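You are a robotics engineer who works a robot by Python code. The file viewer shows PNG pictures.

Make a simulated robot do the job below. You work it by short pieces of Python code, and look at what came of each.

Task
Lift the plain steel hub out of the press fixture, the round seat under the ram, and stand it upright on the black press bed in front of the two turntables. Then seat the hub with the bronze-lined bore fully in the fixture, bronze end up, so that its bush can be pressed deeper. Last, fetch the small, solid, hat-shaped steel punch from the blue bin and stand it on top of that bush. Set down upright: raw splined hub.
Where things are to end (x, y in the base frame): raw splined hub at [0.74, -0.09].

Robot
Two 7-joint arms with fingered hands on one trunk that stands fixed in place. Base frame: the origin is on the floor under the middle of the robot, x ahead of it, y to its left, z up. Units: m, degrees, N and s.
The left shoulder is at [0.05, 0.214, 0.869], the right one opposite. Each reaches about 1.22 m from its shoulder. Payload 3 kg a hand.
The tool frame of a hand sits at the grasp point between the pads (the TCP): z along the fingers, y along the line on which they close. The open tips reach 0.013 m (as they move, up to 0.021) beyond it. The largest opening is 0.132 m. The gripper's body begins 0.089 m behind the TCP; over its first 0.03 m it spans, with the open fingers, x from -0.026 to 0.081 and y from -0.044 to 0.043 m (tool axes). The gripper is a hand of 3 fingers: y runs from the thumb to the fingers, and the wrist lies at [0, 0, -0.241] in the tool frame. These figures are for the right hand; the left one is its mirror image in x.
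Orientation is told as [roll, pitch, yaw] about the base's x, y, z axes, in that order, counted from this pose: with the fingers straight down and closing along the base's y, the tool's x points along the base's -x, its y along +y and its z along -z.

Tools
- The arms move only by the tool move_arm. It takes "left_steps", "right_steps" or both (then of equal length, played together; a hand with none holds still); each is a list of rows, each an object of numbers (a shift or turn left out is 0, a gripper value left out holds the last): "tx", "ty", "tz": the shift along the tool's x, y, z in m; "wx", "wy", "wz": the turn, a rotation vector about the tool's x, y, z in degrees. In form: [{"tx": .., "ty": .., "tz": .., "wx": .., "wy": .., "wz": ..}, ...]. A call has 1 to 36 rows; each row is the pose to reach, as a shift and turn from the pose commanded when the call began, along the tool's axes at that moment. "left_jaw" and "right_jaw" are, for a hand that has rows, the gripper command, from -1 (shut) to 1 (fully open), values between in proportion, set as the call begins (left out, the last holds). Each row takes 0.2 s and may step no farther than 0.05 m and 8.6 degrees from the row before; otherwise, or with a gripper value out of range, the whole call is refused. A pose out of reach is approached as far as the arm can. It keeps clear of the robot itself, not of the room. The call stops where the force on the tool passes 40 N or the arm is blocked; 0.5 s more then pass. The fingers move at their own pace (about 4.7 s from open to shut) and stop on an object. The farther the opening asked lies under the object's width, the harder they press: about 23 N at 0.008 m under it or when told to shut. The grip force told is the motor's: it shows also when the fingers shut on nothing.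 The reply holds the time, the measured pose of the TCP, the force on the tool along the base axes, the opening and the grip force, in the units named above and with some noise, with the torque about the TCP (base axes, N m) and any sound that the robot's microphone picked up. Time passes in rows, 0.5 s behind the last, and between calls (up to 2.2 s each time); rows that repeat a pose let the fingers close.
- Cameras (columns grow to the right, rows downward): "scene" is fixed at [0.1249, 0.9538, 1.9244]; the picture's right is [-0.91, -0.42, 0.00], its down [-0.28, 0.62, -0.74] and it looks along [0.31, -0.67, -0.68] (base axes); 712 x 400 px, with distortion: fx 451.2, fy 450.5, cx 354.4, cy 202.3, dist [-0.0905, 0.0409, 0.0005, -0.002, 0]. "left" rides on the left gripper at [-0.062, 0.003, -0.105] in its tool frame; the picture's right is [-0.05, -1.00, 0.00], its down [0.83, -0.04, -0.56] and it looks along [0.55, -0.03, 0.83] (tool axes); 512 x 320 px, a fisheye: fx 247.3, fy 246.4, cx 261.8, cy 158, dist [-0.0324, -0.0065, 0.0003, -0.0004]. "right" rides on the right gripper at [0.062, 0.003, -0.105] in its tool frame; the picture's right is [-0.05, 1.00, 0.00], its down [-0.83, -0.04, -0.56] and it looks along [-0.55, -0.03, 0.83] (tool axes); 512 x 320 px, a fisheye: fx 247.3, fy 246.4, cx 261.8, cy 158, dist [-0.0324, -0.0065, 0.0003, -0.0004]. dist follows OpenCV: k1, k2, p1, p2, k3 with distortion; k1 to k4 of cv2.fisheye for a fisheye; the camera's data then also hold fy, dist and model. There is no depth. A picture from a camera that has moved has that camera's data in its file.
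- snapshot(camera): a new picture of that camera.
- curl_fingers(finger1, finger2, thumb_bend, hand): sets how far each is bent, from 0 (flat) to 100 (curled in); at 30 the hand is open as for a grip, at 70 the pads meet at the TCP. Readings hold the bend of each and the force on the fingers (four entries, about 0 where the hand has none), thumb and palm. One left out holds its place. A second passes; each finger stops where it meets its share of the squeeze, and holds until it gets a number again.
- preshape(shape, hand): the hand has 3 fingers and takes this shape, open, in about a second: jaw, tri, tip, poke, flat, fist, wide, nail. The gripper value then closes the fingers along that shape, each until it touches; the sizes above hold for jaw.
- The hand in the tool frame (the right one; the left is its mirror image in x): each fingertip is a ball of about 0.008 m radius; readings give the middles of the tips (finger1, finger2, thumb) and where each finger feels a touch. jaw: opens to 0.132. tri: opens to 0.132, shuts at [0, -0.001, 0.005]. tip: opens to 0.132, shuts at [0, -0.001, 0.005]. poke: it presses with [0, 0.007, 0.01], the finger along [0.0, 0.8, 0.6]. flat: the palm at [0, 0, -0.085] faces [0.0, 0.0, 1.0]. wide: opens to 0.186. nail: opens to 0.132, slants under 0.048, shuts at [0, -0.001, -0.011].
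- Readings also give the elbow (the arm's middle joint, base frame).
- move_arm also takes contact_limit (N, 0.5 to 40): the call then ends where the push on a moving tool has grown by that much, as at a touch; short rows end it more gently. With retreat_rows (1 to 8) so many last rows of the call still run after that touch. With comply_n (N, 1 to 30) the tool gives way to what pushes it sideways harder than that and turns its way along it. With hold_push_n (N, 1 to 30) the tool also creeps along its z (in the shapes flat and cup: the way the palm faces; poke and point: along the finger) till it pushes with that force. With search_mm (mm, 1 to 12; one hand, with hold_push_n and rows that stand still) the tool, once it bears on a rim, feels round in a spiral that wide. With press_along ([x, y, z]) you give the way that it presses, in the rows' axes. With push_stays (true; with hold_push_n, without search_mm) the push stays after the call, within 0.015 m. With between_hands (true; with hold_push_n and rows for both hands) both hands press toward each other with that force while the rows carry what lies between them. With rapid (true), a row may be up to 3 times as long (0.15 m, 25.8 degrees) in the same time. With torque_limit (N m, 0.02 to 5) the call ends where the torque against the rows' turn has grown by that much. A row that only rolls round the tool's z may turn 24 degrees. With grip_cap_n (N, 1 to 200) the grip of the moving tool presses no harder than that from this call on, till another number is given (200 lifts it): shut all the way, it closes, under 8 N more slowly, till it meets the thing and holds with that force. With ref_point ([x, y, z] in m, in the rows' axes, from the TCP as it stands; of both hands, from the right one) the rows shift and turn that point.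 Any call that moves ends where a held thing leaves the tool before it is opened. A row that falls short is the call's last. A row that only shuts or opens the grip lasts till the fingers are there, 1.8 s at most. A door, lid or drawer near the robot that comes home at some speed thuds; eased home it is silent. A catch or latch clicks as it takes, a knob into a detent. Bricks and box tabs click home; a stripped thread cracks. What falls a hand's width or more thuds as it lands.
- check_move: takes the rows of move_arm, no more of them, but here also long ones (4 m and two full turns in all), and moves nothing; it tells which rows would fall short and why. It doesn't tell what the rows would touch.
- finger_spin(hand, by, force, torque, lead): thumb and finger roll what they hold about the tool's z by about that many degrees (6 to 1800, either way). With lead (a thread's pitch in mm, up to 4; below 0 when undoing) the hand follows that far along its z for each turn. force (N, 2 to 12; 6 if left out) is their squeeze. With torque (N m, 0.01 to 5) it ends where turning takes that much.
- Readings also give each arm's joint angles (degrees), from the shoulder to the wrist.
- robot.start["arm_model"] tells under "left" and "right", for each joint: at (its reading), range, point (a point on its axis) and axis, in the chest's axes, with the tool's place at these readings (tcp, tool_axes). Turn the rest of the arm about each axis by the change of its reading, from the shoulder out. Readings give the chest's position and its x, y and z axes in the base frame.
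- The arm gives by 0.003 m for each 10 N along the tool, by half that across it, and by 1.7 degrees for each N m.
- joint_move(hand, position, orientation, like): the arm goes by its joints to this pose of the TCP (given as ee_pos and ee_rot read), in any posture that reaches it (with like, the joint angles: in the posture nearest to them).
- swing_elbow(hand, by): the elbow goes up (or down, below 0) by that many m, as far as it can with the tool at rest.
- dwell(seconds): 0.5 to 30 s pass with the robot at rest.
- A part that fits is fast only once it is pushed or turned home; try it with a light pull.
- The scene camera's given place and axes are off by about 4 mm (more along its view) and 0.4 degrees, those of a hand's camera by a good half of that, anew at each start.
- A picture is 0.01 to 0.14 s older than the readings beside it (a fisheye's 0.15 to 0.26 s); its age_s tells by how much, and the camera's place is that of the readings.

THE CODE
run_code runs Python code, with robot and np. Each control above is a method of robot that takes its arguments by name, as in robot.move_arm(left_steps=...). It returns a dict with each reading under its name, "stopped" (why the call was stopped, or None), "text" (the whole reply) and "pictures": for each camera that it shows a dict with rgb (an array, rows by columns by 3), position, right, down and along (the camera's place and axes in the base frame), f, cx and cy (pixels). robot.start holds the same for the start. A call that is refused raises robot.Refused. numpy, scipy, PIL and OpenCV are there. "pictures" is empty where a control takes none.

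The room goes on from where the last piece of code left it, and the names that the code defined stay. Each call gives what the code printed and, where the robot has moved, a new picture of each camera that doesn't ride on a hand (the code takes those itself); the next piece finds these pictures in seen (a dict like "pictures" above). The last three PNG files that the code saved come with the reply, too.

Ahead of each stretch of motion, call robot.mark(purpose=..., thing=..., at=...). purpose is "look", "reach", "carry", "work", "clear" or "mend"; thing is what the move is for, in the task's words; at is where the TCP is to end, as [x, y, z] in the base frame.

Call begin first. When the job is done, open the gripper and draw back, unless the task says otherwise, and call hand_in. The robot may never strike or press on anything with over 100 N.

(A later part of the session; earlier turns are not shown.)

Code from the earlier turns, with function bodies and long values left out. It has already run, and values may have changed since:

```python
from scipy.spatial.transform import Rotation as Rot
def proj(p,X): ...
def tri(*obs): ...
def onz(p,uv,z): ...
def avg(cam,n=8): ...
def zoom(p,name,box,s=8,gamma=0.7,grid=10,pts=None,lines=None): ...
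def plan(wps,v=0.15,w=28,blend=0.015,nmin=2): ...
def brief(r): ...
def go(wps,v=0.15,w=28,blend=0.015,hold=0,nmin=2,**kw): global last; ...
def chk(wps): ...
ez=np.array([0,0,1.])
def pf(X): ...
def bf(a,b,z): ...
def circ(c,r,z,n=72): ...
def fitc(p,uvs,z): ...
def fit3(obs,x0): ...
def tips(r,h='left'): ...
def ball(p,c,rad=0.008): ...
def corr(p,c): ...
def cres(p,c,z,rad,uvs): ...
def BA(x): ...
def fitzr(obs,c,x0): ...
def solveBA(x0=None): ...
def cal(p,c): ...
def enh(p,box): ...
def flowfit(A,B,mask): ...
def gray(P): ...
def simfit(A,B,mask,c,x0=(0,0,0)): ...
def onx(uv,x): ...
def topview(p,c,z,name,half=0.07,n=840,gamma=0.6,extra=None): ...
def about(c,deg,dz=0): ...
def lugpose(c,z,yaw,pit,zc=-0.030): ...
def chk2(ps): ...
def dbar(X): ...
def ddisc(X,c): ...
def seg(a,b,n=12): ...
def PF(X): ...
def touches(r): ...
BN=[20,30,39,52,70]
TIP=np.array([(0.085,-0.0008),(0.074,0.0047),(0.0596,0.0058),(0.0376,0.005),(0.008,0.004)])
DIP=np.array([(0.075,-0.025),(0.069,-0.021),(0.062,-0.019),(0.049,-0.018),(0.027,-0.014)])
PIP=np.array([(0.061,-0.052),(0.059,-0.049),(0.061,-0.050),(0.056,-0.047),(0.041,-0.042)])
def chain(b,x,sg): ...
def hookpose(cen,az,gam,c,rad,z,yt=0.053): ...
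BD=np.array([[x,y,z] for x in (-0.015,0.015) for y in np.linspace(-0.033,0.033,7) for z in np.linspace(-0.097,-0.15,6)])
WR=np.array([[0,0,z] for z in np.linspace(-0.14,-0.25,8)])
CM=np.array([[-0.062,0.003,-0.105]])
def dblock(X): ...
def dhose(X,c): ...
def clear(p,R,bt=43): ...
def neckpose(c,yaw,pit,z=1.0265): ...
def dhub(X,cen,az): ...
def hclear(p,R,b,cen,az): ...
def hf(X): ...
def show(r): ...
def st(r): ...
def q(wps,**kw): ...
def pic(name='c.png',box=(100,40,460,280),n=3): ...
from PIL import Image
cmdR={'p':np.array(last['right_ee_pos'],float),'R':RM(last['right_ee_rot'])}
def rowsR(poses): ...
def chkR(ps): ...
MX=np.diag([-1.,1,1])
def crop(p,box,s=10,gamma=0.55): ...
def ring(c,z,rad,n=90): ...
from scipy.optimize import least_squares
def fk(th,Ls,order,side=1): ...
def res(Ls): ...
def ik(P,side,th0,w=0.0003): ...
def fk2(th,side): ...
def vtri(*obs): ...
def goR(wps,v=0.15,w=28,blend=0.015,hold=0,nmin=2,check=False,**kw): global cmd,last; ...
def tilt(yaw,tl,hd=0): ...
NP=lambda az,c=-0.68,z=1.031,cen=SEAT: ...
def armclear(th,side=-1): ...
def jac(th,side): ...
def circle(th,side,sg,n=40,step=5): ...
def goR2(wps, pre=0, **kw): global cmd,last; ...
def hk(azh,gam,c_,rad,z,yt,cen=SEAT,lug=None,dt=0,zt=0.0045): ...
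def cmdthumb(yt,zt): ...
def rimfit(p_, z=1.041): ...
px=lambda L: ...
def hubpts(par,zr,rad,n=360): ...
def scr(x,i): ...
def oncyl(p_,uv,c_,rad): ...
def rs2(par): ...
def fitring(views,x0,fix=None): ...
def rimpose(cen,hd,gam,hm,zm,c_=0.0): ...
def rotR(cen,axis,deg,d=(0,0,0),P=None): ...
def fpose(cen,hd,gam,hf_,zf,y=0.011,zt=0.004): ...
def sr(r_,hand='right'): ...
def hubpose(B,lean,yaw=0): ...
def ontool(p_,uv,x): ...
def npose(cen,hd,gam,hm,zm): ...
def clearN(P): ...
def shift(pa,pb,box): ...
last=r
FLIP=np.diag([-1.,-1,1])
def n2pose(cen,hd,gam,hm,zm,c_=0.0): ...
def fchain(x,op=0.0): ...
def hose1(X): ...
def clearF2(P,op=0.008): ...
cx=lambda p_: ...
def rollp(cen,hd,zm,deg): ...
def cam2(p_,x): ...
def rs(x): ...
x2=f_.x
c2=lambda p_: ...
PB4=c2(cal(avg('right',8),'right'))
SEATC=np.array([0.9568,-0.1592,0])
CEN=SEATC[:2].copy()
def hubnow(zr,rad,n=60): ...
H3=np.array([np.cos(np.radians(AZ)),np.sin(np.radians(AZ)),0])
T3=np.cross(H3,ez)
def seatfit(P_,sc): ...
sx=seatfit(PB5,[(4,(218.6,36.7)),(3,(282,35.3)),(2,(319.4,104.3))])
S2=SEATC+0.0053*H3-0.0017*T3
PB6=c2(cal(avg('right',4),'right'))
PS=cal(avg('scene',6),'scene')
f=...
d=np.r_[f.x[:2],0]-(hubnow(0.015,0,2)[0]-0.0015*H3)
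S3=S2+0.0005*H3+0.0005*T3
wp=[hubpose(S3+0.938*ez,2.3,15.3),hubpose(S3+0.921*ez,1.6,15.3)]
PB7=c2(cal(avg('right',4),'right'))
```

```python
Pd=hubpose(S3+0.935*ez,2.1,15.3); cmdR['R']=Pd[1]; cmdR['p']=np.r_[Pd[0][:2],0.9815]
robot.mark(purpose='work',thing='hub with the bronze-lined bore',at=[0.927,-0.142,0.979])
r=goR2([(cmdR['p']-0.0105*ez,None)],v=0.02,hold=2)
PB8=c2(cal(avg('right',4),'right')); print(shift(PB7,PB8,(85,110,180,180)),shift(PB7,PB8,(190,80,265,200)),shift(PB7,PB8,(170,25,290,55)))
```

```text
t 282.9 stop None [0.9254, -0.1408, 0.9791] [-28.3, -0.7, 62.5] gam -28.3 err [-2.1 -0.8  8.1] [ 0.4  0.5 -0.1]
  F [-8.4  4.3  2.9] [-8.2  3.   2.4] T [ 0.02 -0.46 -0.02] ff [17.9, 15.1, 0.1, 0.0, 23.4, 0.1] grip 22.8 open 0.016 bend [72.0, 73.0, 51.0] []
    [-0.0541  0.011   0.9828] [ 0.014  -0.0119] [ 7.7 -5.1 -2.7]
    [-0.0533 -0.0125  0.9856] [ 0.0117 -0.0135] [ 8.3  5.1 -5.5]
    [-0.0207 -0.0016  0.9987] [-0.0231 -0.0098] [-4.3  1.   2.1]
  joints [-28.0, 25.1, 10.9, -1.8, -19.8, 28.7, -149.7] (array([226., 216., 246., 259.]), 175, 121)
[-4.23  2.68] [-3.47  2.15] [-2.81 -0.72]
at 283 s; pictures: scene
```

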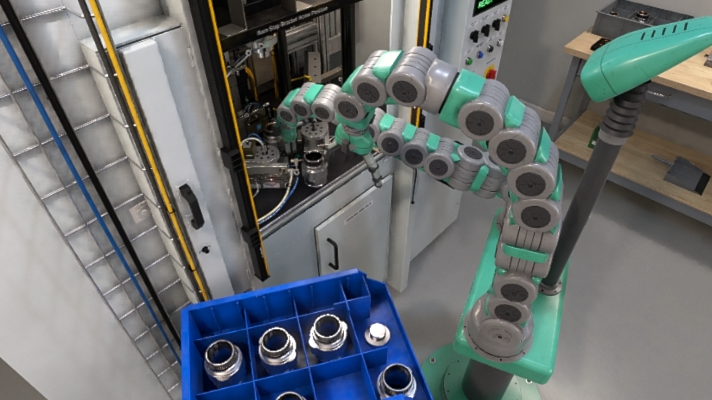

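```python
robot.mark(purpose='clear',thing='hub with the bronze-lined bore',at=[0.55,-0.16,1.24])
tipm=cmdR['p']-0.011*cmdR['R'][:,2]
P1=rotR(tipm,T3,1.5,0.0085*ez+0.002*H3)
goR([P1],check=True)
r=goR2([P1],v=0.012,hold=1,right_jaw=2*0.040/0.132-1)
```

```text
3 every row is in reach
t 286.5 stop None [0.9279, -0.1419, 0.9764] [-29.0, -0.7, 62.4] gam -29.0 err [-1.6 -1.  -3.2] [ 0.4 -0.3 -0.2]
  F [-0.4  0.  -0.2] None T [ 0.01 -0.02  0.04] ff [0.1, 0.0, 0.0, 0.1, 0.0, 0.1] grip 0.1 open 0.0389 bend [62.0, 62.0, 43.0] []
    [-0.0634  0.0107  0.9723] [ 0.0281 -0.0111] None
    [-0.0634 -0.0127  0.9724] [ 0.0279 -0.0107] None
    [-0.0134 -0.0011  1.0019] [-0.0301 -0.0125] None
  joints [-28.2, 25.0, 11.0, -1.6, -20.5, 28.2, -149.4] (array([226., 217., 246., 259.]), 175, 121)
at 287 s; pictures: scene
```

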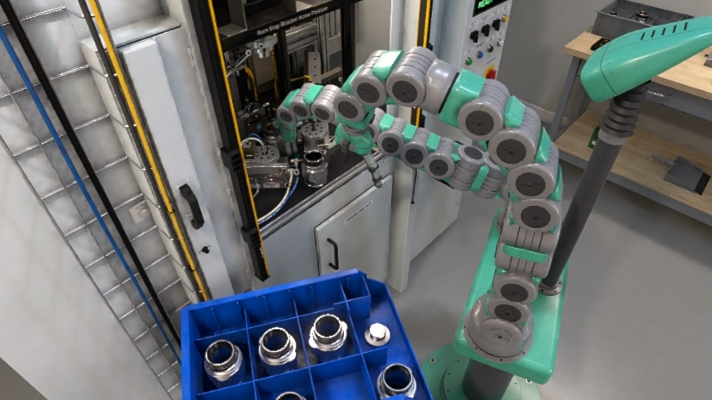

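```python
PL2=cal(avg('left',12),'left'); PS=cal(avg('scene',16),'scene')
zoom(PL2,'a.png',(330,150,430,240),12,gamma=0.9,grid=10)
zoom(PS,'b.png',(355,313,400,358),22,gamma=0.9,grid=5)
zoom(PS,'c.png',(280,250,460,400),7,gamma=0.7,grid=10)
```

```text
at 287 s; pictures: a.png, b.png, c.png
```

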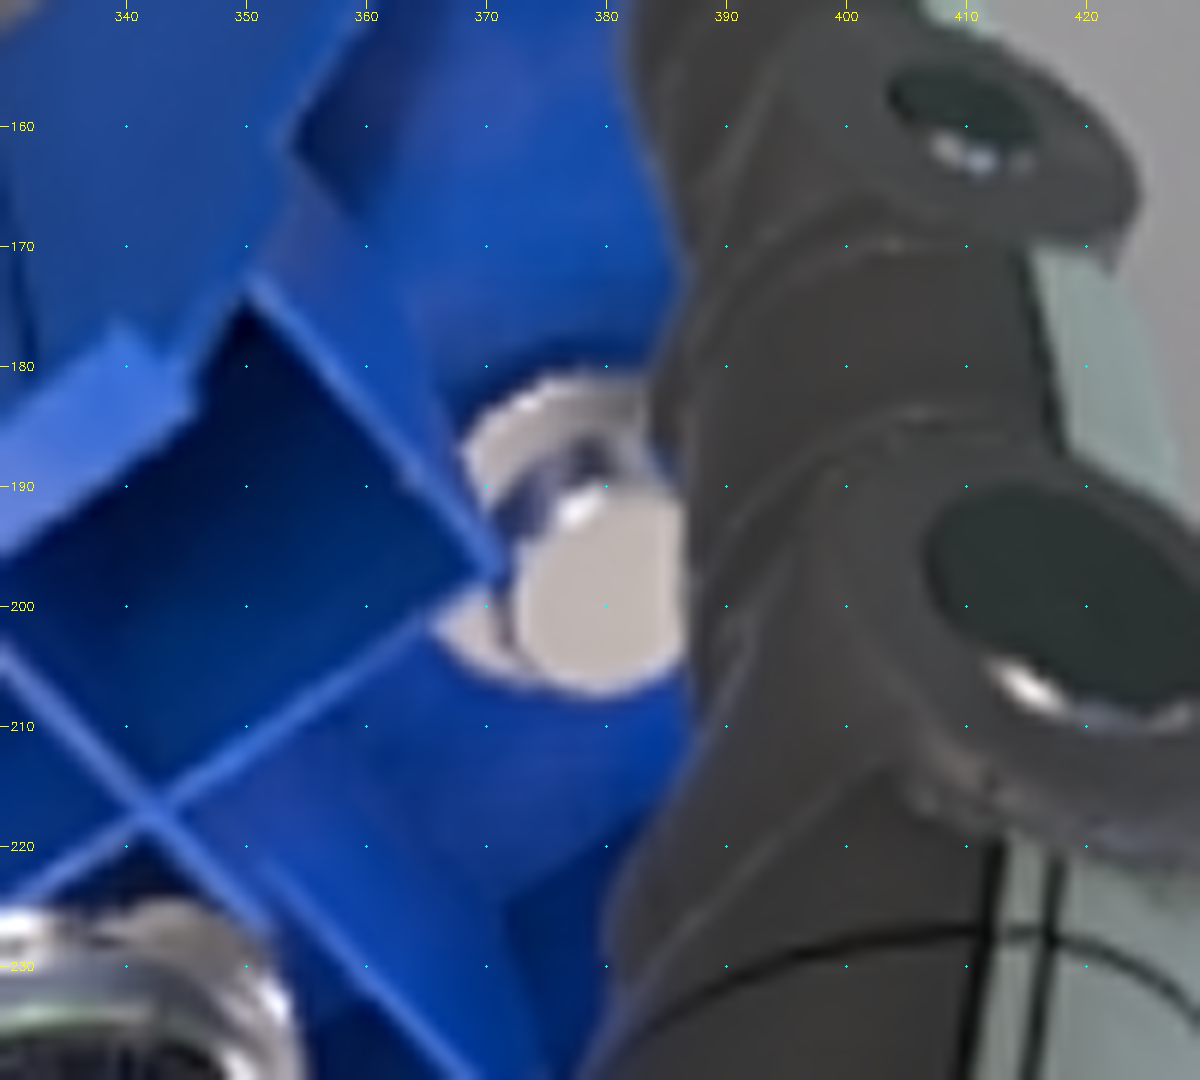

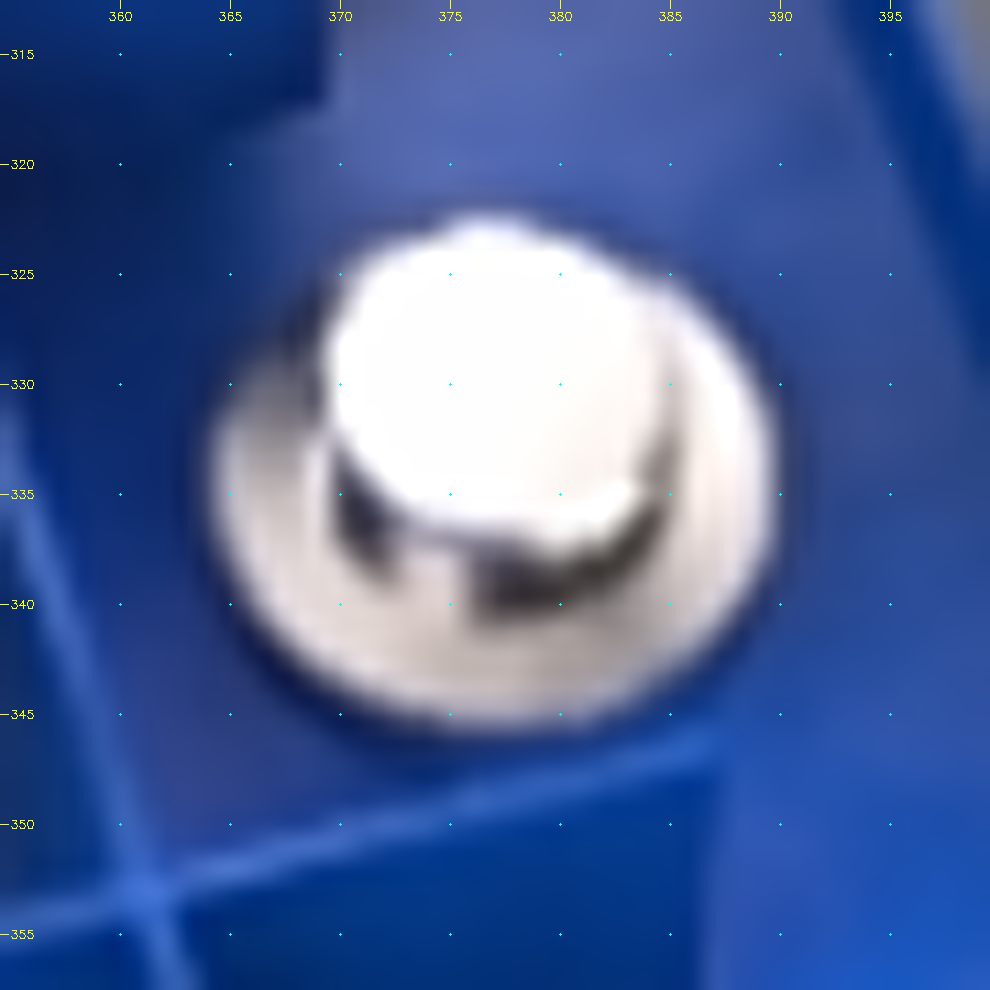

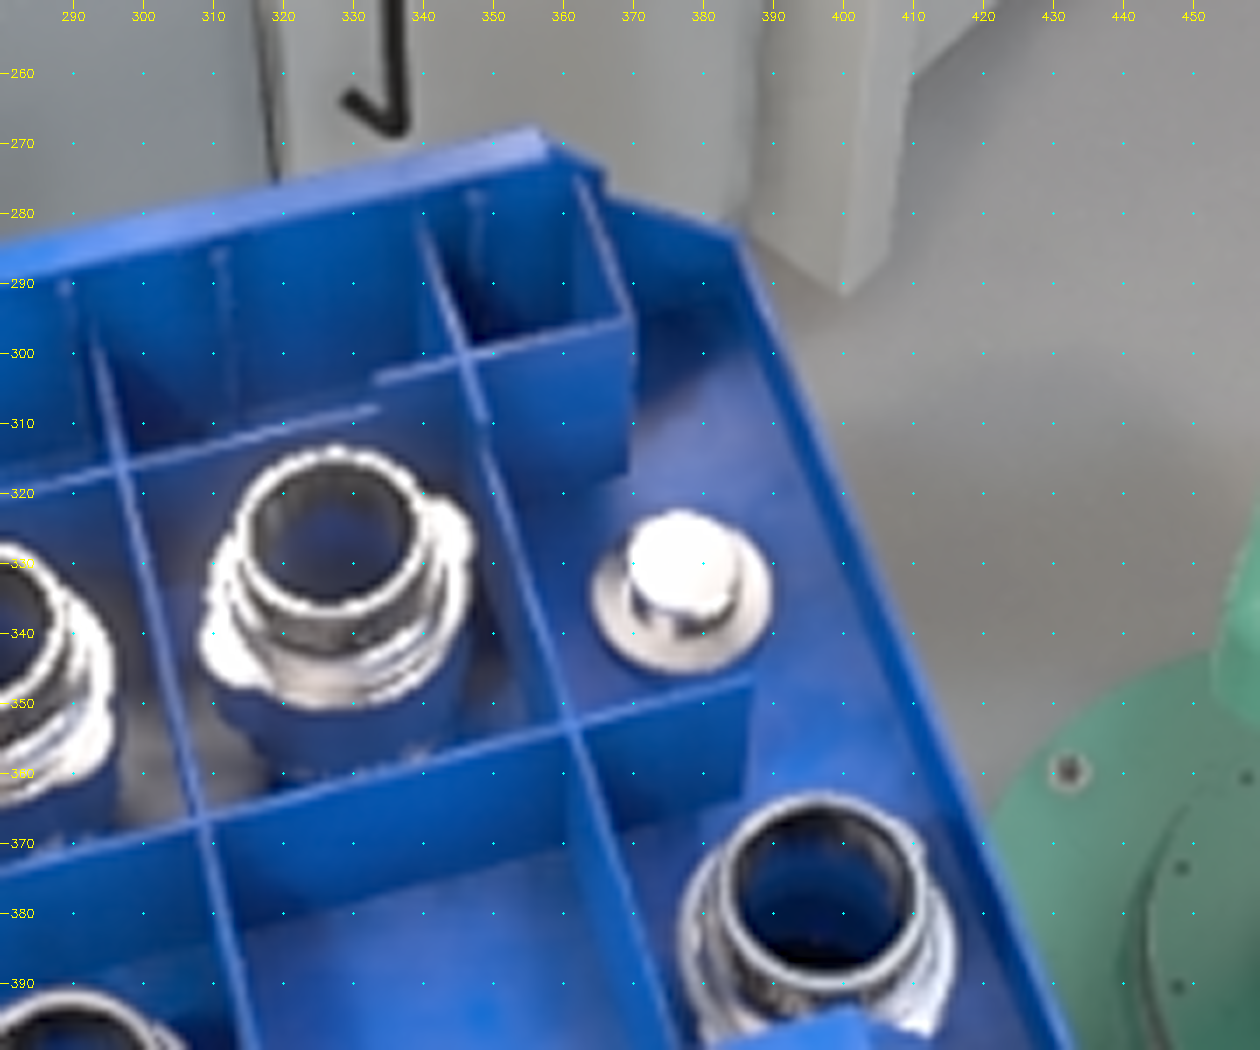

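```python
print('top',tri((PL2,(380,198.7)),(PS,(377,329.6))),'brim',tri((PL2,(376.3,193.8)),(PS,(377.1,334.3))))
print('div1 end',tri((PL2,(371,197.5)),(PS,(369.5,295))),'cross1',tri((PL2,(342,217)),(PS,(346,300.7))),'wall',tri((PL2,(350.3,173)),(PS,(362,275))),'rim',tri((PL2,(339.5,176)),(PS,(356.3,268))))
print('lip corner',tri((PL2,(372,133)),(PS,(384.5,283.5))))
zoom(PL2,'a.png',(300,100,460,320),5,gamma=0.8,grid=10)
Xb=tri((PL2,(376.3,193.8)),(PS,(377.1,334.3)))[0]
print(np.linalg.norm(onz(PS,(364.3,334.5),Xb[2])-onz(PS,(390,334.5),Xb[2])),np.linalg.norm(onz(PS,(369.5,329.5),Xb[2]+0.022)-onz(PS,(384.8,329.5),Xb[2]+0.022)))
print('div1 foot',onz(PS,(369.3,317),0.9),'div2 foot',onz(PS,(386,363.5),0.9),[onz(PS,(387,346.7),z_) for z_ in (0.97,0.98,0.99)])
```

```text
top (array([0.3322, 0.382 , 0.9332]), [0.0024, 0.0024]) brim (array([0.333 , 0.3828, 0.9115]), [0.0044, 0.0044])
div1 end (array([0.3727, 0.3363, 0.9982]), [0.0016, 0.0016]) cross1 (array([0.4196, 0.3752, 0.9976]), [0.0024, 0.0024]) wall (array([0.4138, 0.288 , 1.0006]), [0.001, 0.001]) rim (array([0.4323, 0.2845, 1.0159]), [0.0018, 0.0018])
lip corner (array([0.3659, 0.2436, 0.9369]), [0.0005, 0.0005])
0.06490146377393968 0.03813659659696969
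div1 foot [0.37   0.3351 0.9   ] div2 foot [0.2805 0.44   0.9   ] [array([0.2835, 0.4348, 0.97  ]), array([0.2818, 0.4402, 0.98  ]), array([0.2802, 0.4456, 0.99  ])]
at 287 s; pictures: a.png
```

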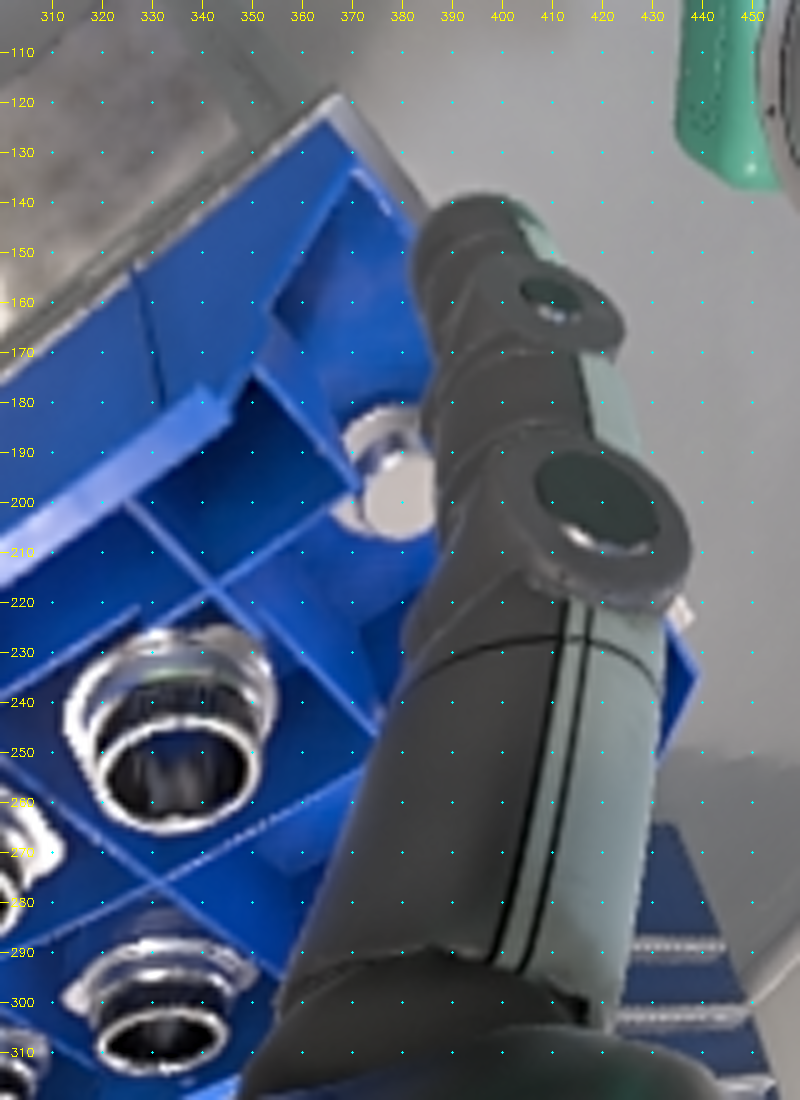

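```python
PU=np.array([0.3325,0.382,0]); UB=np.array([0.768,0.640,0]); VB=np.cross(ez,UB)
def ppose(cen,hd,pit,z,flip=False):
    P=hookpose(cen,hd+90,0,np.sin(np.radians(pit)),0.03,z,0.03); return (P[0],P[1]@FLIP) if flip else P
thL=np.array(last['left_joint angles'])
for pit in (44,47,50,53):
    for z_ in (1.063,1.08):
        th,e=ik(ppose(SEATC+[0.001,0,0],-22.4,pit,z_),1,[-22,22,0,2,0,22,-90],w=0.00003); print('seat',pit,z_,th.round(),round(e,4))
def dbox(X,lo,hi):
    d=np.maximum(np.array(lo)-X,X-np.array(hi)); return np.linalg.norm(np.maximum(d,0),axis=1)+np.minimum(d.max(1),0)
def binclear(P,b=52,mir=np.eye(3)):
    out=[]
    parts=[chain(b,0,-1),chain(b,0.012,1),chain(b,-0.012,1)]
    for S_,rad in [(np.vstack([p_[0] for p_ in parts]),np.concatenate([p_[1] for p_ in parts])),(BD,0.013),(WR,np.linspace(0.04,0.055,8)),(CM,0.025)]:
        X=(P[0]+S_@mir@P[1].T-PU)@np.array([UB,VB,ez]).T
        out.append([int(1000*(f-rad).min()) for f in (dbox(X,[-0.002,-0.135,0],[0.4,-0.059,1.0]),dbox(X,[0.06,-0.13,0],[0.4,0.25,1.0]),dbox(X,[-0.003,0.075,0],[0.4,0.08,0.982]),dbox(X,[-0.067,-0.13,0],[-0.061,0.25,0.94]),dbox(X,[-0.06,-0.135,0],[0.0,-0.122,0.985]),dbox(X,[0.005,-0.145,0],[0.4,-0.122,1.02]),dbox(X,[-0.04,0.115,0],[0.05,0.21,1.012]))])
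    return out
for hd in (-30,-10,10,70,85,100,115):
    P=ppose(PU,hd,48,0.925); res_=[]
    for th0 in ([30,0,0,25,0,20,-90],[0,0,0,25,60,25,-90],[60,0,0,25,-60,25,-90],[-20,5,-15,25,70,25,-60],[80,5,15,25,-70,25,-120]):
        th,e=ik(P,1,th0,w=0.00003); res_.append((round(e,4),th.round().tolist()))
    print(hd,sorted(res_)[:2],np.min(binclear(P),1))
```

```text
seat 44 1.063 [-22.  26.   0.  -4.   0.  24.  90.] 0.0073
seat 44 1.08 [-22.  26.   0.  -4.   0.  24.  90.] 0.0107
seat 47 1.063 [-28.  26.   4.  -3.   0.  23.  88.] 0.0
seat 47 1.08 [-22.  26.   0.  -4.   0.  24.  90.] 0.0024
seat 50 1.063 [-40.  24.  12.  -1.  -1.  20.  83.] 0.0
seat 50 1.08 [-37.  24.   9.  -1.  -1.  21.  84.] 0.0
seat 53 1.063 [-48.  24.  16.  -0.  -1.  18.  79.] 0.0
seat 53 1.08 [-45.  24.  15.  -0.  -2.  18.  81.] 0.0
-30 [(np.float64(0.0136), [74.0, 2.0, -11.0, 37.0, 69.0, 26.0, -68.0]), (np.float64(0.0136), [74.0, 2.0, -11.0, 37.0, 69.0, 26.0, -68.0])] [-14 -15 -22  47]
-10 [(np.float64(0.056), [74.0, 1.0, -9.0, 37.0, 69.0, 24.0, -50.0]), (np.float64(0.056), [74.0, 1.0, -9.0, 37.0, 69.0, 24.0, -50.0])] [-14  -1   5  53]
10 [(np.float64(0.0929), [65.0, -2.0, -6.0, 37.0, 63.0, 18.0, -19.0]), (np.float64(0.0929), [65.0, -2.0, -6.0, 37.0, 63.0, 18.0, -19.0])] [-4 28 41 61]
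70 [(np.float64(0.0592), [-12.0, 1.0, 9.0, 37.0, -69.0, 23.0, -132.0]), (np.float64(0.0592), [-12.0, 1.0, 9.0, 37.0, -69.0, 23.0, -132.0])] [-14  24  43  44]
85 [(np.float64(0.0277), [-13.0, 2.0, 11.0, 37.0, -70.0, 25.0, -117.0]), (np.float64(0.0277), [-13.0, 2.0, 11.0, 37.0, -69.0, 25.0, -117.0])] [-21   7  20  36]
100 [(np.float64(0.0), [-14.0, 4.0, -18.0, 37.0, -10.0, 14.0, -147.0]), (np.float64(0.0), [-14.0, 4.0, -17.0, 37.0, -15.0, 14.0, -143.0])] [-24  -8   6  30]
115 [(np.float64(0.0), [-11.0, 4.0, 11.0, 34.0, -58.0, 27.0, -108.0]), (np.float64(0.0), [-10.0, 5.0, 6.0, 34.0, -51.0, 25.0, -111.0])] [-26 -25  -6  25]
at 287 s; pictures: none, as the robot has not moved
```

```python
def gpose(cen,azc,gam,c_,z,yoff=0.0):
    R_=hookpose(cen,azc,gam,c_,0,0,0)[1]; return (np.r_[cen[:2],z]-R_@np.array([0,yoff,0.0045]),R_)
def hdpit(R_): return np.degrees(np.arctan2(R_[1,2],R_[0,2])).round(),np.degrees(np.arccos(-R_[2,2])).round()
print('left, level pinch')
for pit in (0,15,22,30,38):
    for hd in (25,40,55):
        P=ppose(PU,hd,pit,0.925); th,e=ik(P,1,[30,0,0,28,0,20,-90],w=0.00003); print(pit,hd,round(e,4),th.round(),np.min(binclear(P,55),1))
print('right')
Lp=fk2(thL,1)[0]; Lp=np.vstack([Lp,[[0.05,0.214,0.88]]])
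for pit in (34,37):
    for z_ in (1.063,1.08):
        th,e=ik(ppose(SEATC+[0.001,0,0],0,pit,z_,True),-1,[-4,22,0,2,0,22,90],w=0.00003); print('seat',pit,z_,th.round(),round(e,4),armclear(th))
for hd in (35,45,52,60):
    P=ppose(PU,hd,37,0.925,True)
    for th0 in ([-65,5,0,20,0,20,90],[-30,10,-15,20,0,20,90],[0,15,-25,20,0,20,90]):
        th,e=ik(P,-1,th0,w=0.00003); print(hd,round(e,4),th.round(),np.min(binclear(P,55,MX),1),np.linalg.norm(fk2(th,-1)[0][:,None]-Lp[None],axis=2).min().round(3))
```

```text
left, level pinch
0 25 0.0 [ 33.  -1. -20.  34.  48.  19.  49.] [ 0 21 50  9]
0 40 0.084 [  14.   -2.   36.   37.  -87.   30. -172.] [-7 23 50  9]
0 55 0.0524 [  22.   -2.   36.   37.  -84.   28. -172.] [-6 22 50  9]
15 25 0.0143 [33. -3. -1. 37.  6. 10. 77.] [ 4 30 59 29]
15 40 0.0678 [  11.   -2.   30.   37.  -84.   27. -172.] [-1 25 53 29]
15 55 0.0311 [  19.   -3.   31.   37.  -83.   26. -172.] [-9 22 47 30]
22 25 0.0345 [34. -4. -1. 37.  9. 10. 73.] [ 6 37 65 40]
22 40 0.0682 [   9.   -3.   26.   37.  -82.   25. -172.] [ 2 28 57 40]
22 55 0.0355 [  16.   -3.   25.   37.  -78.   23. -172.] [-10  21  49  41]
30 25 0.0576 [36. -4. -1. 37. 14.  9. 67.] [ 6 43 67 53]
30 40 0.0755 [   8.   -3.   23.   37.  -80.   24. -172.] [ 5 35 64 53]
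30 55 0.0493 [  12.   -3.   16.   37.  -70.   20. -172.] [-6 23 52 54]
38 25 0.0807 [38. -4. -1. 37. 22.  9. 58.] [ 4 42 60 59]
38 40 0.0883 [   6.   -3.   19.   37.  -77.   22. -172.] [ 7 42 60 55]
38 55 0.0665 [   5.   -3.    7.   37.  -59.   16. -172.] [-3 29 58 52]
right
seat 34 1.063 [-4. 22.  0.  0. -2. 26. 94.] 0.0 (array([142., 133., 160., 183.]), 104, 134)
seat 34 1.08 [-4. 24. -0. -4. -2. 29. 94.] 0.0 (array([141., 133., 160., 183.]), 93, 148)
seat 37 1.063 [-4. 20. -0.  4. -3. 22. 95.] 0.0 (array([142., 133., 161., 184.]), 114, 128)
seat 37 1.08 [-4. 21. -0.  3. -3. 24. 94.] 0.0 (array([142., 133., 161., 184.]), 101, 142)
35 0.0 [-62.   8. -19.  26.  16.   7. 130.] [ 4 43 61 52] 0.051
35 0.0 [-60.   8. -22.  26.  28.   7. 121.] [ 4 43 61 52] 0.046
35 0.0 [-57.   8. -25.  26.  38.   8. 115.] [ 4 43 61 52] 0.042
45 0.0 [-64.   8. -13.  28.  15.   4. 114.] [-1 37 61 49] 0.087
45 0.0 [-63.   8. -15.  28.  22.   4. 108.] [-1 37 61 49] 0.084
45 0.0 [-62.   8. -16.  28.  29.   4. 102.] [-1 37 61 49] 0.081
52 0.0 [-65.   8.  -9.  28.  11.   3. 104.] [-6 31 60 48] 0.117
52 0.0 [-64.   8.  -9.  28.  16.   3. 100.] [-6 31 60 48] 0.116
52 0.0 [-64.   8. -10.  28.  19.   3.  97.] [-6 31 60 48] 0.115
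60 0.0 [-65.   8.  -3.  29.   4.   2.  95.] [-11  24  53  46] 0.154
60 0.0 [-65.   8.  -3.  29.   7.   2.  92.] [-11  24  53  46] 0.154
60 0.0 [-65.   8.  -4.  29.   9.   2.  90.] [-11  24  53  46] 0.153
at 287 s; pictures: none, as the robot has not moved
```

```python
import inspect
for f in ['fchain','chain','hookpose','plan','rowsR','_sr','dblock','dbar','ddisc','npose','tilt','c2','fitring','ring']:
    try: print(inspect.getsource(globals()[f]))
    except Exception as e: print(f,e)
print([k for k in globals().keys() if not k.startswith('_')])
pr=avg('right',4); Image.fromarray(np.clip(pr['rgb'],0,255).astype(np.uint8)).resize((1024,640)).save('r.png')
ps_=avg('scene',4); zoom(ps_,'s.png',(150,60,400,240),4,0.7,20)
```

```text
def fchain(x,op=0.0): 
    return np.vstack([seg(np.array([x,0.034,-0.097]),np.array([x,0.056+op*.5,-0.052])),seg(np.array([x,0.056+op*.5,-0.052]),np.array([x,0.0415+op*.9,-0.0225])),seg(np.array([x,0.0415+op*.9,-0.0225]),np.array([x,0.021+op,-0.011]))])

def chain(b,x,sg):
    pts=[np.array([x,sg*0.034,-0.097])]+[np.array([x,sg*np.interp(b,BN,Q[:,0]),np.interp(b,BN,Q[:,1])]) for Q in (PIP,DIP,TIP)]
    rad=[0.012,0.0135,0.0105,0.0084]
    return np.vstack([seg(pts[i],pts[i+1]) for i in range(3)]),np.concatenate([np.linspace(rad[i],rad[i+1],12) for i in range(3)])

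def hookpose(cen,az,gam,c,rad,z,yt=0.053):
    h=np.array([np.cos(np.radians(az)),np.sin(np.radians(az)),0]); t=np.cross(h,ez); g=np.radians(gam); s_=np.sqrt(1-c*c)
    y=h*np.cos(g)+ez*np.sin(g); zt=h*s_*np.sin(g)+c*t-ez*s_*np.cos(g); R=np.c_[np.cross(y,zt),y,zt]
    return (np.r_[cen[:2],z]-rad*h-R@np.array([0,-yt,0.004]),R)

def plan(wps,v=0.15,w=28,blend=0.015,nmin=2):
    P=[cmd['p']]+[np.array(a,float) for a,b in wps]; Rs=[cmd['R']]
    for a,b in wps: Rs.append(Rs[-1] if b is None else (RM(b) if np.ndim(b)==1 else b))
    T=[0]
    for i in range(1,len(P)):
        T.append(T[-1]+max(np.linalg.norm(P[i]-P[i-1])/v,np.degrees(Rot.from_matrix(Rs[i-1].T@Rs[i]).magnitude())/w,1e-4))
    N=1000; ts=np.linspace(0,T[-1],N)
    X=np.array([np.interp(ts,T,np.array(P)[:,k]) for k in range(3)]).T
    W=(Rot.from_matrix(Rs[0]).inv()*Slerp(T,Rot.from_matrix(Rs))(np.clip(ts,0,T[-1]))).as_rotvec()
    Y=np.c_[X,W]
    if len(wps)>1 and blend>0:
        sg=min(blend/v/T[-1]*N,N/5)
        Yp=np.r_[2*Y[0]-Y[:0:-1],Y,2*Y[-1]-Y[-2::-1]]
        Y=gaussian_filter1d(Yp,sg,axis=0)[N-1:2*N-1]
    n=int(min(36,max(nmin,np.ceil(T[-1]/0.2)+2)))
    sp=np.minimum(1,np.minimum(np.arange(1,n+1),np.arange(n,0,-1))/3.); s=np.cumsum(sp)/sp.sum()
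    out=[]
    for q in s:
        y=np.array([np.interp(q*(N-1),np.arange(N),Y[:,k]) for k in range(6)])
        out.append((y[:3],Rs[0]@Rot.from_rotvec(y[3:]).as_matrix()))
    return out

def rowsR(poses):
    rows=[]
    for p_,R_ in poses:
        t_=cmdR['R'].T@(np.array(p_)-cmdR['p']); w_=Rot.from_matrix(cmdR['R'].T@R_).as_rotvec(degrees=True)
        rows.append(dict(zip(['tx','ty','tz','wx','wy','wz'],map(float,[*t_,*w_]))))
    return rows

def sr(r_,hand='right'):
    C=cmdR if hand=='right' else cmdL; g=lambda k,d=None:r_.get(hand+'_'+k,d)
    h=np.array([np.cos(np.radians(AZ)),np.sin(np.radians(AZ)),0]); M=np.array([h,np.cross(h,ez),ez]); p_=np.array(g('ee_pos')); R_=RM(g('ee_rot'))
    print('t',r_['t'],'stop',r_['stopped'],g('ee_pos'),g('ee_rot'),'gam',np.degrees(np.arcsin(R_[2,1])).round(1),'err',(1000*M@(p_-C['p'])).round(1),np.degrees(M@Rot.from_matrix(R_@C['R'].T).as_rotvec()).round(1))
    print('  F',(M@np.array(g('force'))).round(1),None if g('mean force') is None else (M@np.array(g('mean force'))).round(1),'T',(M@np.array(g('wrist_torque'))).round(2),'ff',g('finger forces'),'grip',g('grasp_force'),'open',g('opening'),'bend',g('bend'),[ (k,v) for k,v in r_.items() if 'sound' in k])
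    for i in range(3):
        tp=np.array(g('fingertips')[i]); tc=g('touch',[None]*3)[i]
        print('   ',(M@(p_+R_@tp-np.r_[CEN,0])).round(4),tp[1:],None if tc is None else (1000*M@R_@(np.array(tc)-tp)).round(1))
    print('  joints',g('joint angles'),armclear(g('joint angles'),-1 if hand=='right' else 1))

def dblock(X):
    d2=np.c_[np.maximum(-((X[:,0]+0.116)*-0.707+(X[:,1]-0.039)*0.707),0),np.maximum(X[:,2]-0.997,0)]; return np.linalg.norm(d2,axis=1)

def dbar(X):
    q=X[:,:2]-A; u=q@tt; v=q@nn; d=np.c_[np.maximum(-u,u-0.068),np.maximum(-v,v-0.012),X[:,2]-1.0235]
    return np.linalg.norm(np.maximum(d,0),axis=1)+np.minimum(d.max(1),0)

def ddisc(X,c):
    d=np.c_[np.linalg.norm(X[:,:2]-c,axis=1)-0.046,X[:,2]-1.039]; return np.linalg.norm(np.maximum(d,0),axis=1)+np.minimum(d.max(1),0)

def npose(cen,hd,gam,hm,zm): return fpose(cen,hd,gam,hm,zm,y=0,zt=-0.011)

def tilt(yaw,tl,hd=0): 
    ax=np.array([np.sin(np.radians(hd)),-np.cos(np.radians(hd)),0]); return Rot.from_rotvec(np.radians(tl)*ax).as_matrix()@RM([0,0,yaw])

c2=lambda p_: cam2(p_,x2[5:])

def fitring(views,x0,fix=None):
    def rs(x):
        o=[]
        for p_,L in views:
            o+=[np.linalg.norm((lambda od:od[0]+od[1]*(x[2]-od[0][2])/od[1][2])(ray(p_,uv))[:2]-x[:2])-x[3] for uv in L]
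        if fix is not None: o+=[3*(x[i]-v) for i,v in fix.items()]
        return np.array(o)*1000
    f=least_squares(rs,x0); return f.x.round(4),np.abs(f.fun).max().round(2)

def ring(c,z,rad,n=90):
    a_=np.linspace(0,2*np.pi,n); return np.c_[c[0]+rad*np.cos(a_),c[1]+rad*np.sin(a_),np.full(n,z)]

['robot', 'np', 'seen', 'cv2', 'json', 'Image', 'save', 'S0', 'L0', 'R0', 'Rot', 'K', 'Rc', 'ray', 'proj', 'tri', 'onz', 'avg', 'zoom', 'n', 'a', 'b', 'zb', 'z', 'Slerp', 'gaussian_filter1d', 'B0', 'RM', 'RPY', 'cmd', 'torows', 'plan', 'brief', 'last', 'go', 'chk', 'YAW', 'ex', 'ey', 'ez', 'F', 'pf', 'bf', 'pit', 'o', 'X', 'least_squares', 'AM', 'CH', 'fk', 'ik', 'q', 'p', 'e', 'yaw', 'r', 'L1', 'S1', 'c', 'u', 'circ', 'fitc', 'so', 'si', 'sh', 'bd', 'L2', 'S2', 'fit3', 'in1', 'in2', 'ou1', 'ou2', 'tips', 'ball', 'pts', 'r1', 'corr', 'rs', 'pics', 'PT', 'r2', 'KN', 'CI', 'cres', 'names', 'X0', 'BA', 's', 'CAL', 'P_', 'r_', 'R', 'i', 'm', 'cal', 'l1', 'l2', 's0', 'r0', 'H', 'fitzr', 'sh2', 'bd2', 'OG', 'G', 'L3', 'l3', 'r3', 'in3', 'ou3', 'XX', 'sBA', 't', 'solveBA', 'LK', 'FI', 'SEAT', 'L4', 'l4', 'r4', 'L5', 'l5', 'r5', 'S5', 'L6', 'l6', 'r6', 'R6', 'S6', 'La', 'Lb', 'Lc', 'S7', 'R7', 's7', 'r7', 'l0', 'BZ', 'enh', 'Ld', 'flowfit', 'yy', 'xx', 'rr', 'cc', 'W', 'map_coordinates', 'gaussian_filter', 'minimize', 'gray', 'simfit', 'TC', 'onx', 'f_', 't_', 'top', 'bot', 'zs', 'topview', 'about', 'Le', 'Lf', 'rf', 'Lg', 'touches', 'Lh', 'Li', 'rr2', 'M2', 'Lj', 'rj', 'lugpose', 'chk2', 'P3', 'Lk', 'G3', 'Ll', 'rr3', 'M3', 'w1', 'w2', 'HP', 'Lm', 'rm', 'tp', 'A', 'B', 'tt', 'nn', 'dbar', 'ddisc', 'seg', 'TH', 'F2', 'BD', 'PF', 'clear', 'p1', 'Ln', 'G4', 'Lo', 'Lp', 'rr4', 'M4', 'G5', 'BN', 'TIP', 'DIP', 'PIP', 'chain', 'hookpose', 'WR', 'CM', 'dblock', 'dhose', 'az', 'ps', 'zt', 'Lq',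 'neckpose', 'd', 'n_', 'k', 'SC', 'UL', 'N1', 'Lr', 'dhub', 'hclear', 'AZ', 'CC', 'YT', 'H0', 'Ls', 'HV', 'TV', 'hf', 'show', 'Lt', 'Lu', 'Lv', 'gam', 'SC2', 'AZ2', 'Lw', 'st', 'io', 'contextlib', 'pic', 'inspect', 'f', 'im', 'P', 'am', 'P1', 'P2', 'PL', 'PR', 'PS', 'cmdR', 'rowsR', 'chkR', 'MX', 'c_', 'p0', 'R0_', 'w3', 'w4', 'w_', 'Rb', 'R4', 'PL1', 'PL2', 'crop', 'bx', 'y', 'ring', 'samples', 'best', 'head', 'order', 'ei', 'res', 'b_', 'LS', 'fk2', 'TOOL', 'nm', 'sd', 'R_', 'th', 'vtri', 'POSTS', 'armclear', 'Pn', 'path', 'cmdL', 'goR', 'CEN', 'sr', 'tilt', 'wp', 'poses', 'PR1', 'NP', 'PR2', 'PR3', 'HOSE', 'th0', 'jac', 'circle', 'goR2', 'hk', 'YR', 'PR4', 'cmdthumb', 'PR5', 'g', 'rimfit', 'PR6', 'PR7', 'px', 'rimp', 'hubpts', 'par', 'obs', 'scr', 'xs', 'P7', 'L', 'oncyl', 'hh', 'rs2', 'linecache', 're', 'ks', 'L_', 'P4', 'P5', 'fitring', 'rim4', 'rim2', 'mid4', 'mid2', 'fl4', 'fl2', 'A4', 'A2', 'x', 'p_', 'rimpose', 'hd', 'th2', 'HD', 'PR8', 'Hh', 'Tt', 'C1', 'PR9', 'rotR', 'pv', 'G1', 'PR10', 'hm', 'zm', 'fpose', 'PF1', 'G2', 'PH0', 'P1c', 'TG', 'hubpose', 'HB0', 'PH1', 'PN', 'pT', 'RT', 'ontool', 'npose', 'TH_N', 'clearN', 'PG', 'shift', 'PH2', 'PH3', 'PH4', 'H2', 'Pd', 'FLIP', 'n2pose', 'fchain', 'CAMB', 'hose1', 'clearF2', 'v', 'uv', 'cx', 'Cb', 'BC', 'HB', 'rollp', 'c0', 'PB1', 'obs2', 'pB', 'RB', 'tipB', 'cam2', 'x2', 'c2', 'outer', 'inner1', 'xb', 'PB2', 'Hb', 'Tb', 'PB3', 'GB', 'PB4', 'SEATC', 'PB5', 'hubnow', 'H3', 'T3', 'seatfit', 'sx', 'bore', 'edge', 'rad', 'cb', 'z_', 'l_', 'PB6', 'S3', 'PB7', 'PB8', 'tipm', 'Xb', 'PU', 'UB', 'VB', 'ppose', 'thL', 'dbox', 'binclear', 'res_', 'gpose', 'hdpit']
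at 287 s; pictures: r.png, s.png
```

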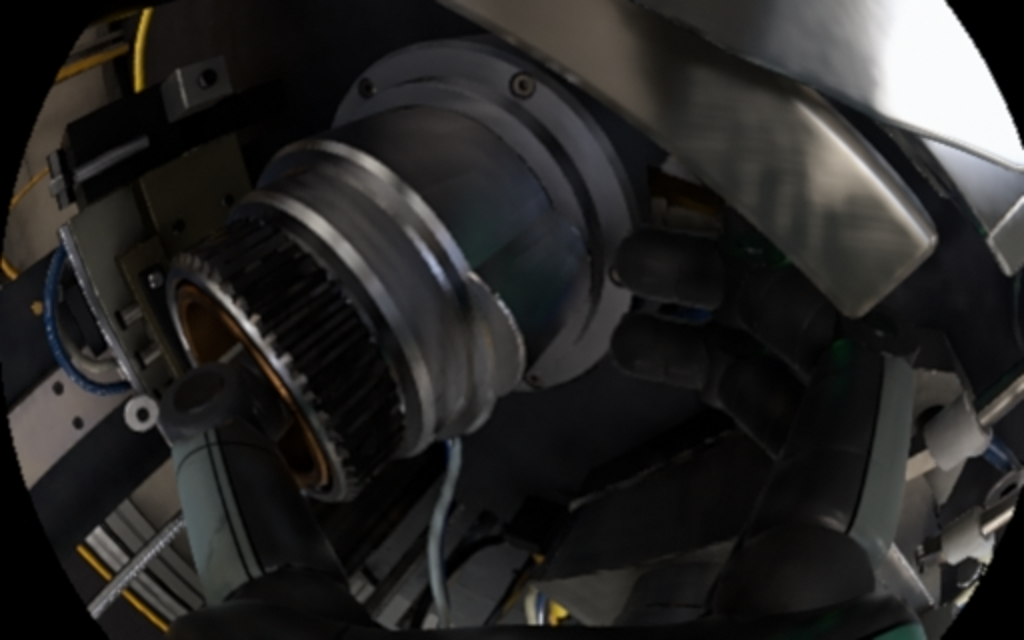

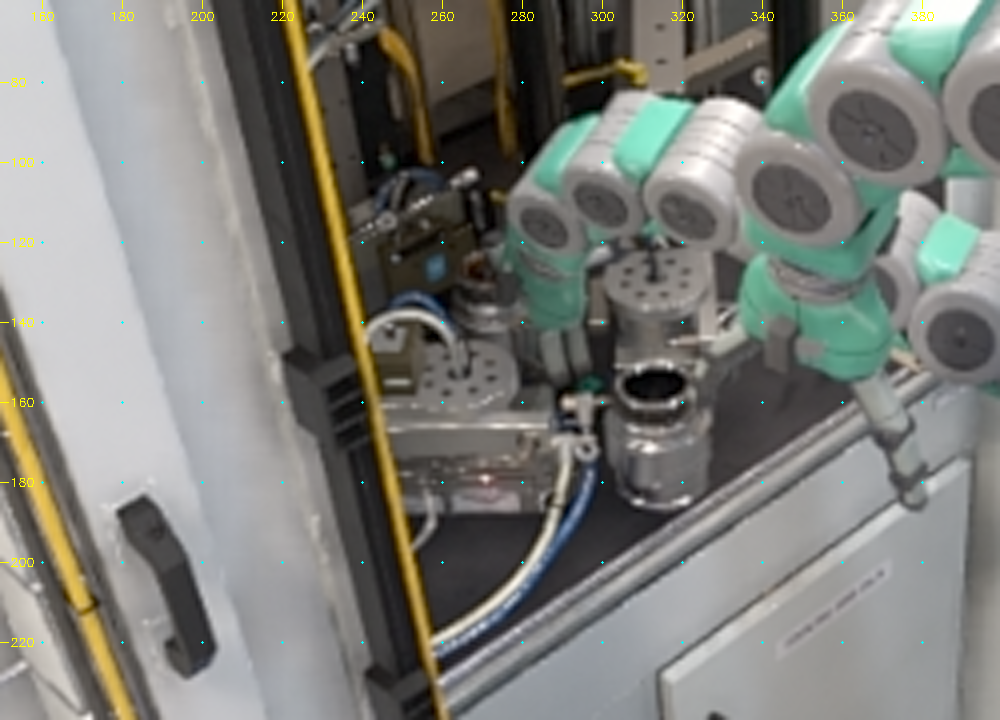

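```python
print(BN,TIP,DIP,PIP)
TT=np.array([0,-0.029,-0.011])
T0=cmdR['p']+cmdR['R']@TT; Rw0=cmdR['R'].copy()
print((T0-np.r_[CEN,0])@np.array([H3,T3,ez]).T)
def wd(dh,dz,dg,dyaw=0,dt=0):
    R_=Rot.from_rotvec(np.radians(dyaw)*ez).as_matrix()@Rot.from_rotvec(np.radians(dg)*T3).as_matrix()@Rw0
    return (T0+dh*H3+dz*ez+dt*T3-R_@TT,R_)
WD=[wd(0.0035,0.010,0.7),wd(0.004,0.033,3),wd(0.005,0.063,7.5),wd(0.0,0.085,10)]
for P_ in [wd(0,0,0)]+WD:
    print(np.degrees(np.arccos(-P_[1][2,2])).round(1),clearF2(P_),[( (P_[0]+P_[1]@np.array(t_)-np.r_[CEN,0])@np.array([H3,T3,ez]).T).round(4) for t_ in (TT,[0,0.029,-0.011])])
_=goR(WD,v=0.04,w=10,blend=0.004,check=True)
print(robot.check_move(right_steps=rowsR(_))['text'])
```

```text
[20, 30, 39, 52, 70] [[ 0.085  -0.0008]
 [ 0.074   0.0047]
 [ 0.0596  0.0058]
 [ 0.0376  0.005 ]
 [ 0.008   0.004 ]] [[ 0.075 -0.025]
 [ 0.069 -0.021]
 [ 0.062 -0.019]
 [ 0.049 -0.018]
 [ 0.027 -0.014]] [[ 0.061 -0.052]
 [ 0.059 -0.049]
 [ 0.061 -0.05 ]
 [ 0.056 -0.047]
 [ 0.041 -0.042]]
[-0.0121398  -0.00069272  1.00342206]
29.3 [[11, 36, 25, 1, 76], [19, 33, 22, 39, 71], [30, 6, 103, 84, 10]] [array([-0.0121, -0.0007,  1.0034]), array([-0.0627,  0.0002,  0.975 ])]
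30.0 [[11, 36, 25, 5, 76], [26, 35, 26, 48, 71], [36, 15, 106, 92, 9]] [array([-0.0086, -0.0007,  1.0134]), array([-0.0589,  0.0002,  0.9844])]
32.3 [[11, 36, 26, 19, 76], [43, 45, 37, 67, 71], [54, 34, 113, 106, 16]] [array([-0.0081, -0.0007,  1.0364]), array([-0.0572,  0.0002,  1.0054])]
36.8 [[16, 36, 27, 38, 76], [64, 61, 55, 88, 74], [76, 57, 124, 124, 28]] [array([-0.0071, -0.0007,  1.0664]), array([-0.0536,  0.0002,  1.0317])]
39.3 [[26, 39, 32, 51, 76], [82, 76, 70, 105, 79], [95, 76, 135, 137, 39]] [array([-0.0121, -0.0007,  1.0884]), array([-0.057 ,  0.0002,  1.0517])]
13 every row is in reach
every row is in reach
right fingertips at the last pose, as now bent (base frame): [[0.901, -0.143, 1.05], [0.912, -0.122, 1.05], [0.945, -0.153, 1.088]]
at 287 s; pictures: scene
```

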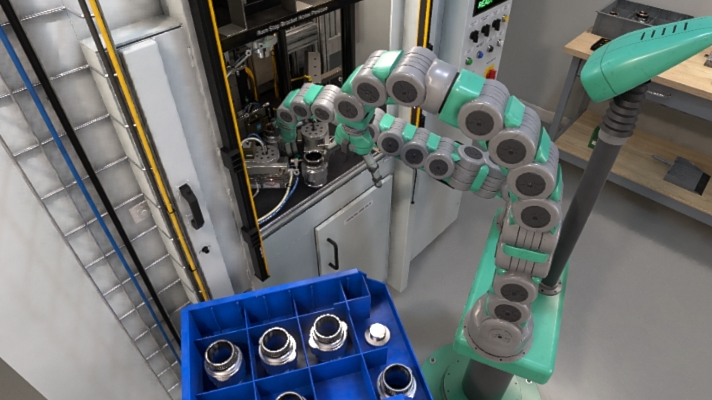

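```python
robot.mark(purpose='clear',thing='hub with the bronze-lined bore',at=[float(v_) for v_ in WD[-1][0]])
r=goR(WD,v=0.04,w=10,blend=0.004,contact_limit=6)
PW1=avg('right',6); Image.fromarray(np.clip(255*(PW1['rgb']/255)**0.7,0,255).astype(np.uint8)).resize((1024,640)).save('r.png')
```

```text
t 290.5 stop None [0.9309, -0.1463, 1.0594] [-39.1, -0.2, 62.4] gam -39.1 err [-1.3  1.4 -2.1] [ 0.1 -0.2 -0.2]
  F [ 0.6  0.1 -0.1] None T [-0.01  0.    0.04] ff [0.0, 0.0, 0.0, 0.0, 0.0, 0.1] grip 0.0 open 0.0389 bend [62.0, 62.0, 43.0] []
    [-0.0575  0.0131  1.0503] [ 0.0281 -0.0111] None
    [-0.0575 -0.0103  1.0501] [ 0.0279 -0.0107] None
    [-0.0134  0.0012  1.0881] [-0.0301 -0.0125] None
  joints [-36.7, 23.2, 14.6, -1.2, -30.7, 26.3, -149.5] (array([249., 240., 269., 262.]), 150, 163)
at 291 s; pictures: scene, r.png
```

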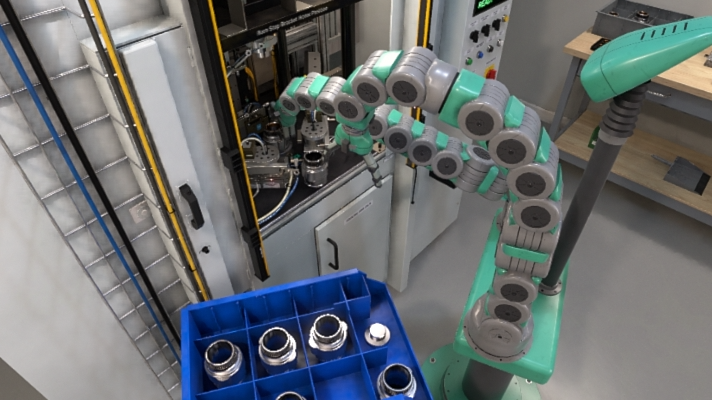

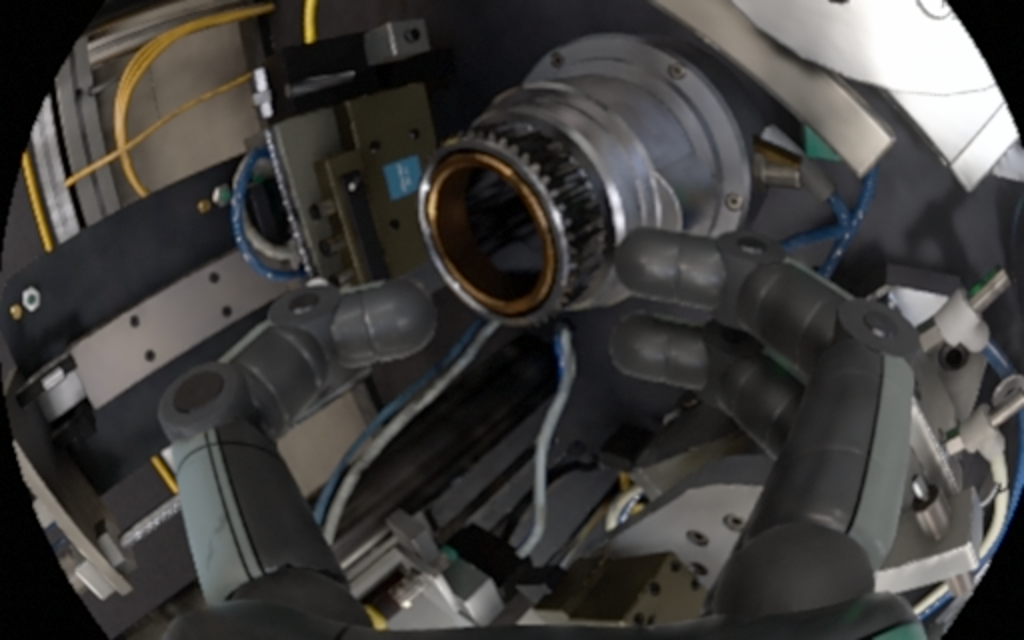

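```python
pw=c2(cal(PW1,'right'))
print(x2)
pts_=np.vstack([proj(pw,ring(SEATC,1.041,rd,60)) for rd in (0.022,0.0275)]+[proj(pw,np.array([scr(x2,i) for i in range(6)]))])
zoom(pw,'z.png',(195,5,395,180),6,0.7,10,pts_)
zoom(pw,'z2.png',(205,60,305,170),10,0.7,5)
```

```text
[ 0.95745856 -0.15702618  0.96059485  0.05465305  0.54975371 -0.00339922 -0.00290002 -0.00203091 -0.00274555  0.00118079 -0.00621134  0.00277445
 -0.00683775 -0.0091638 ]
at 291 s; pictures: z.png, z2.png
```

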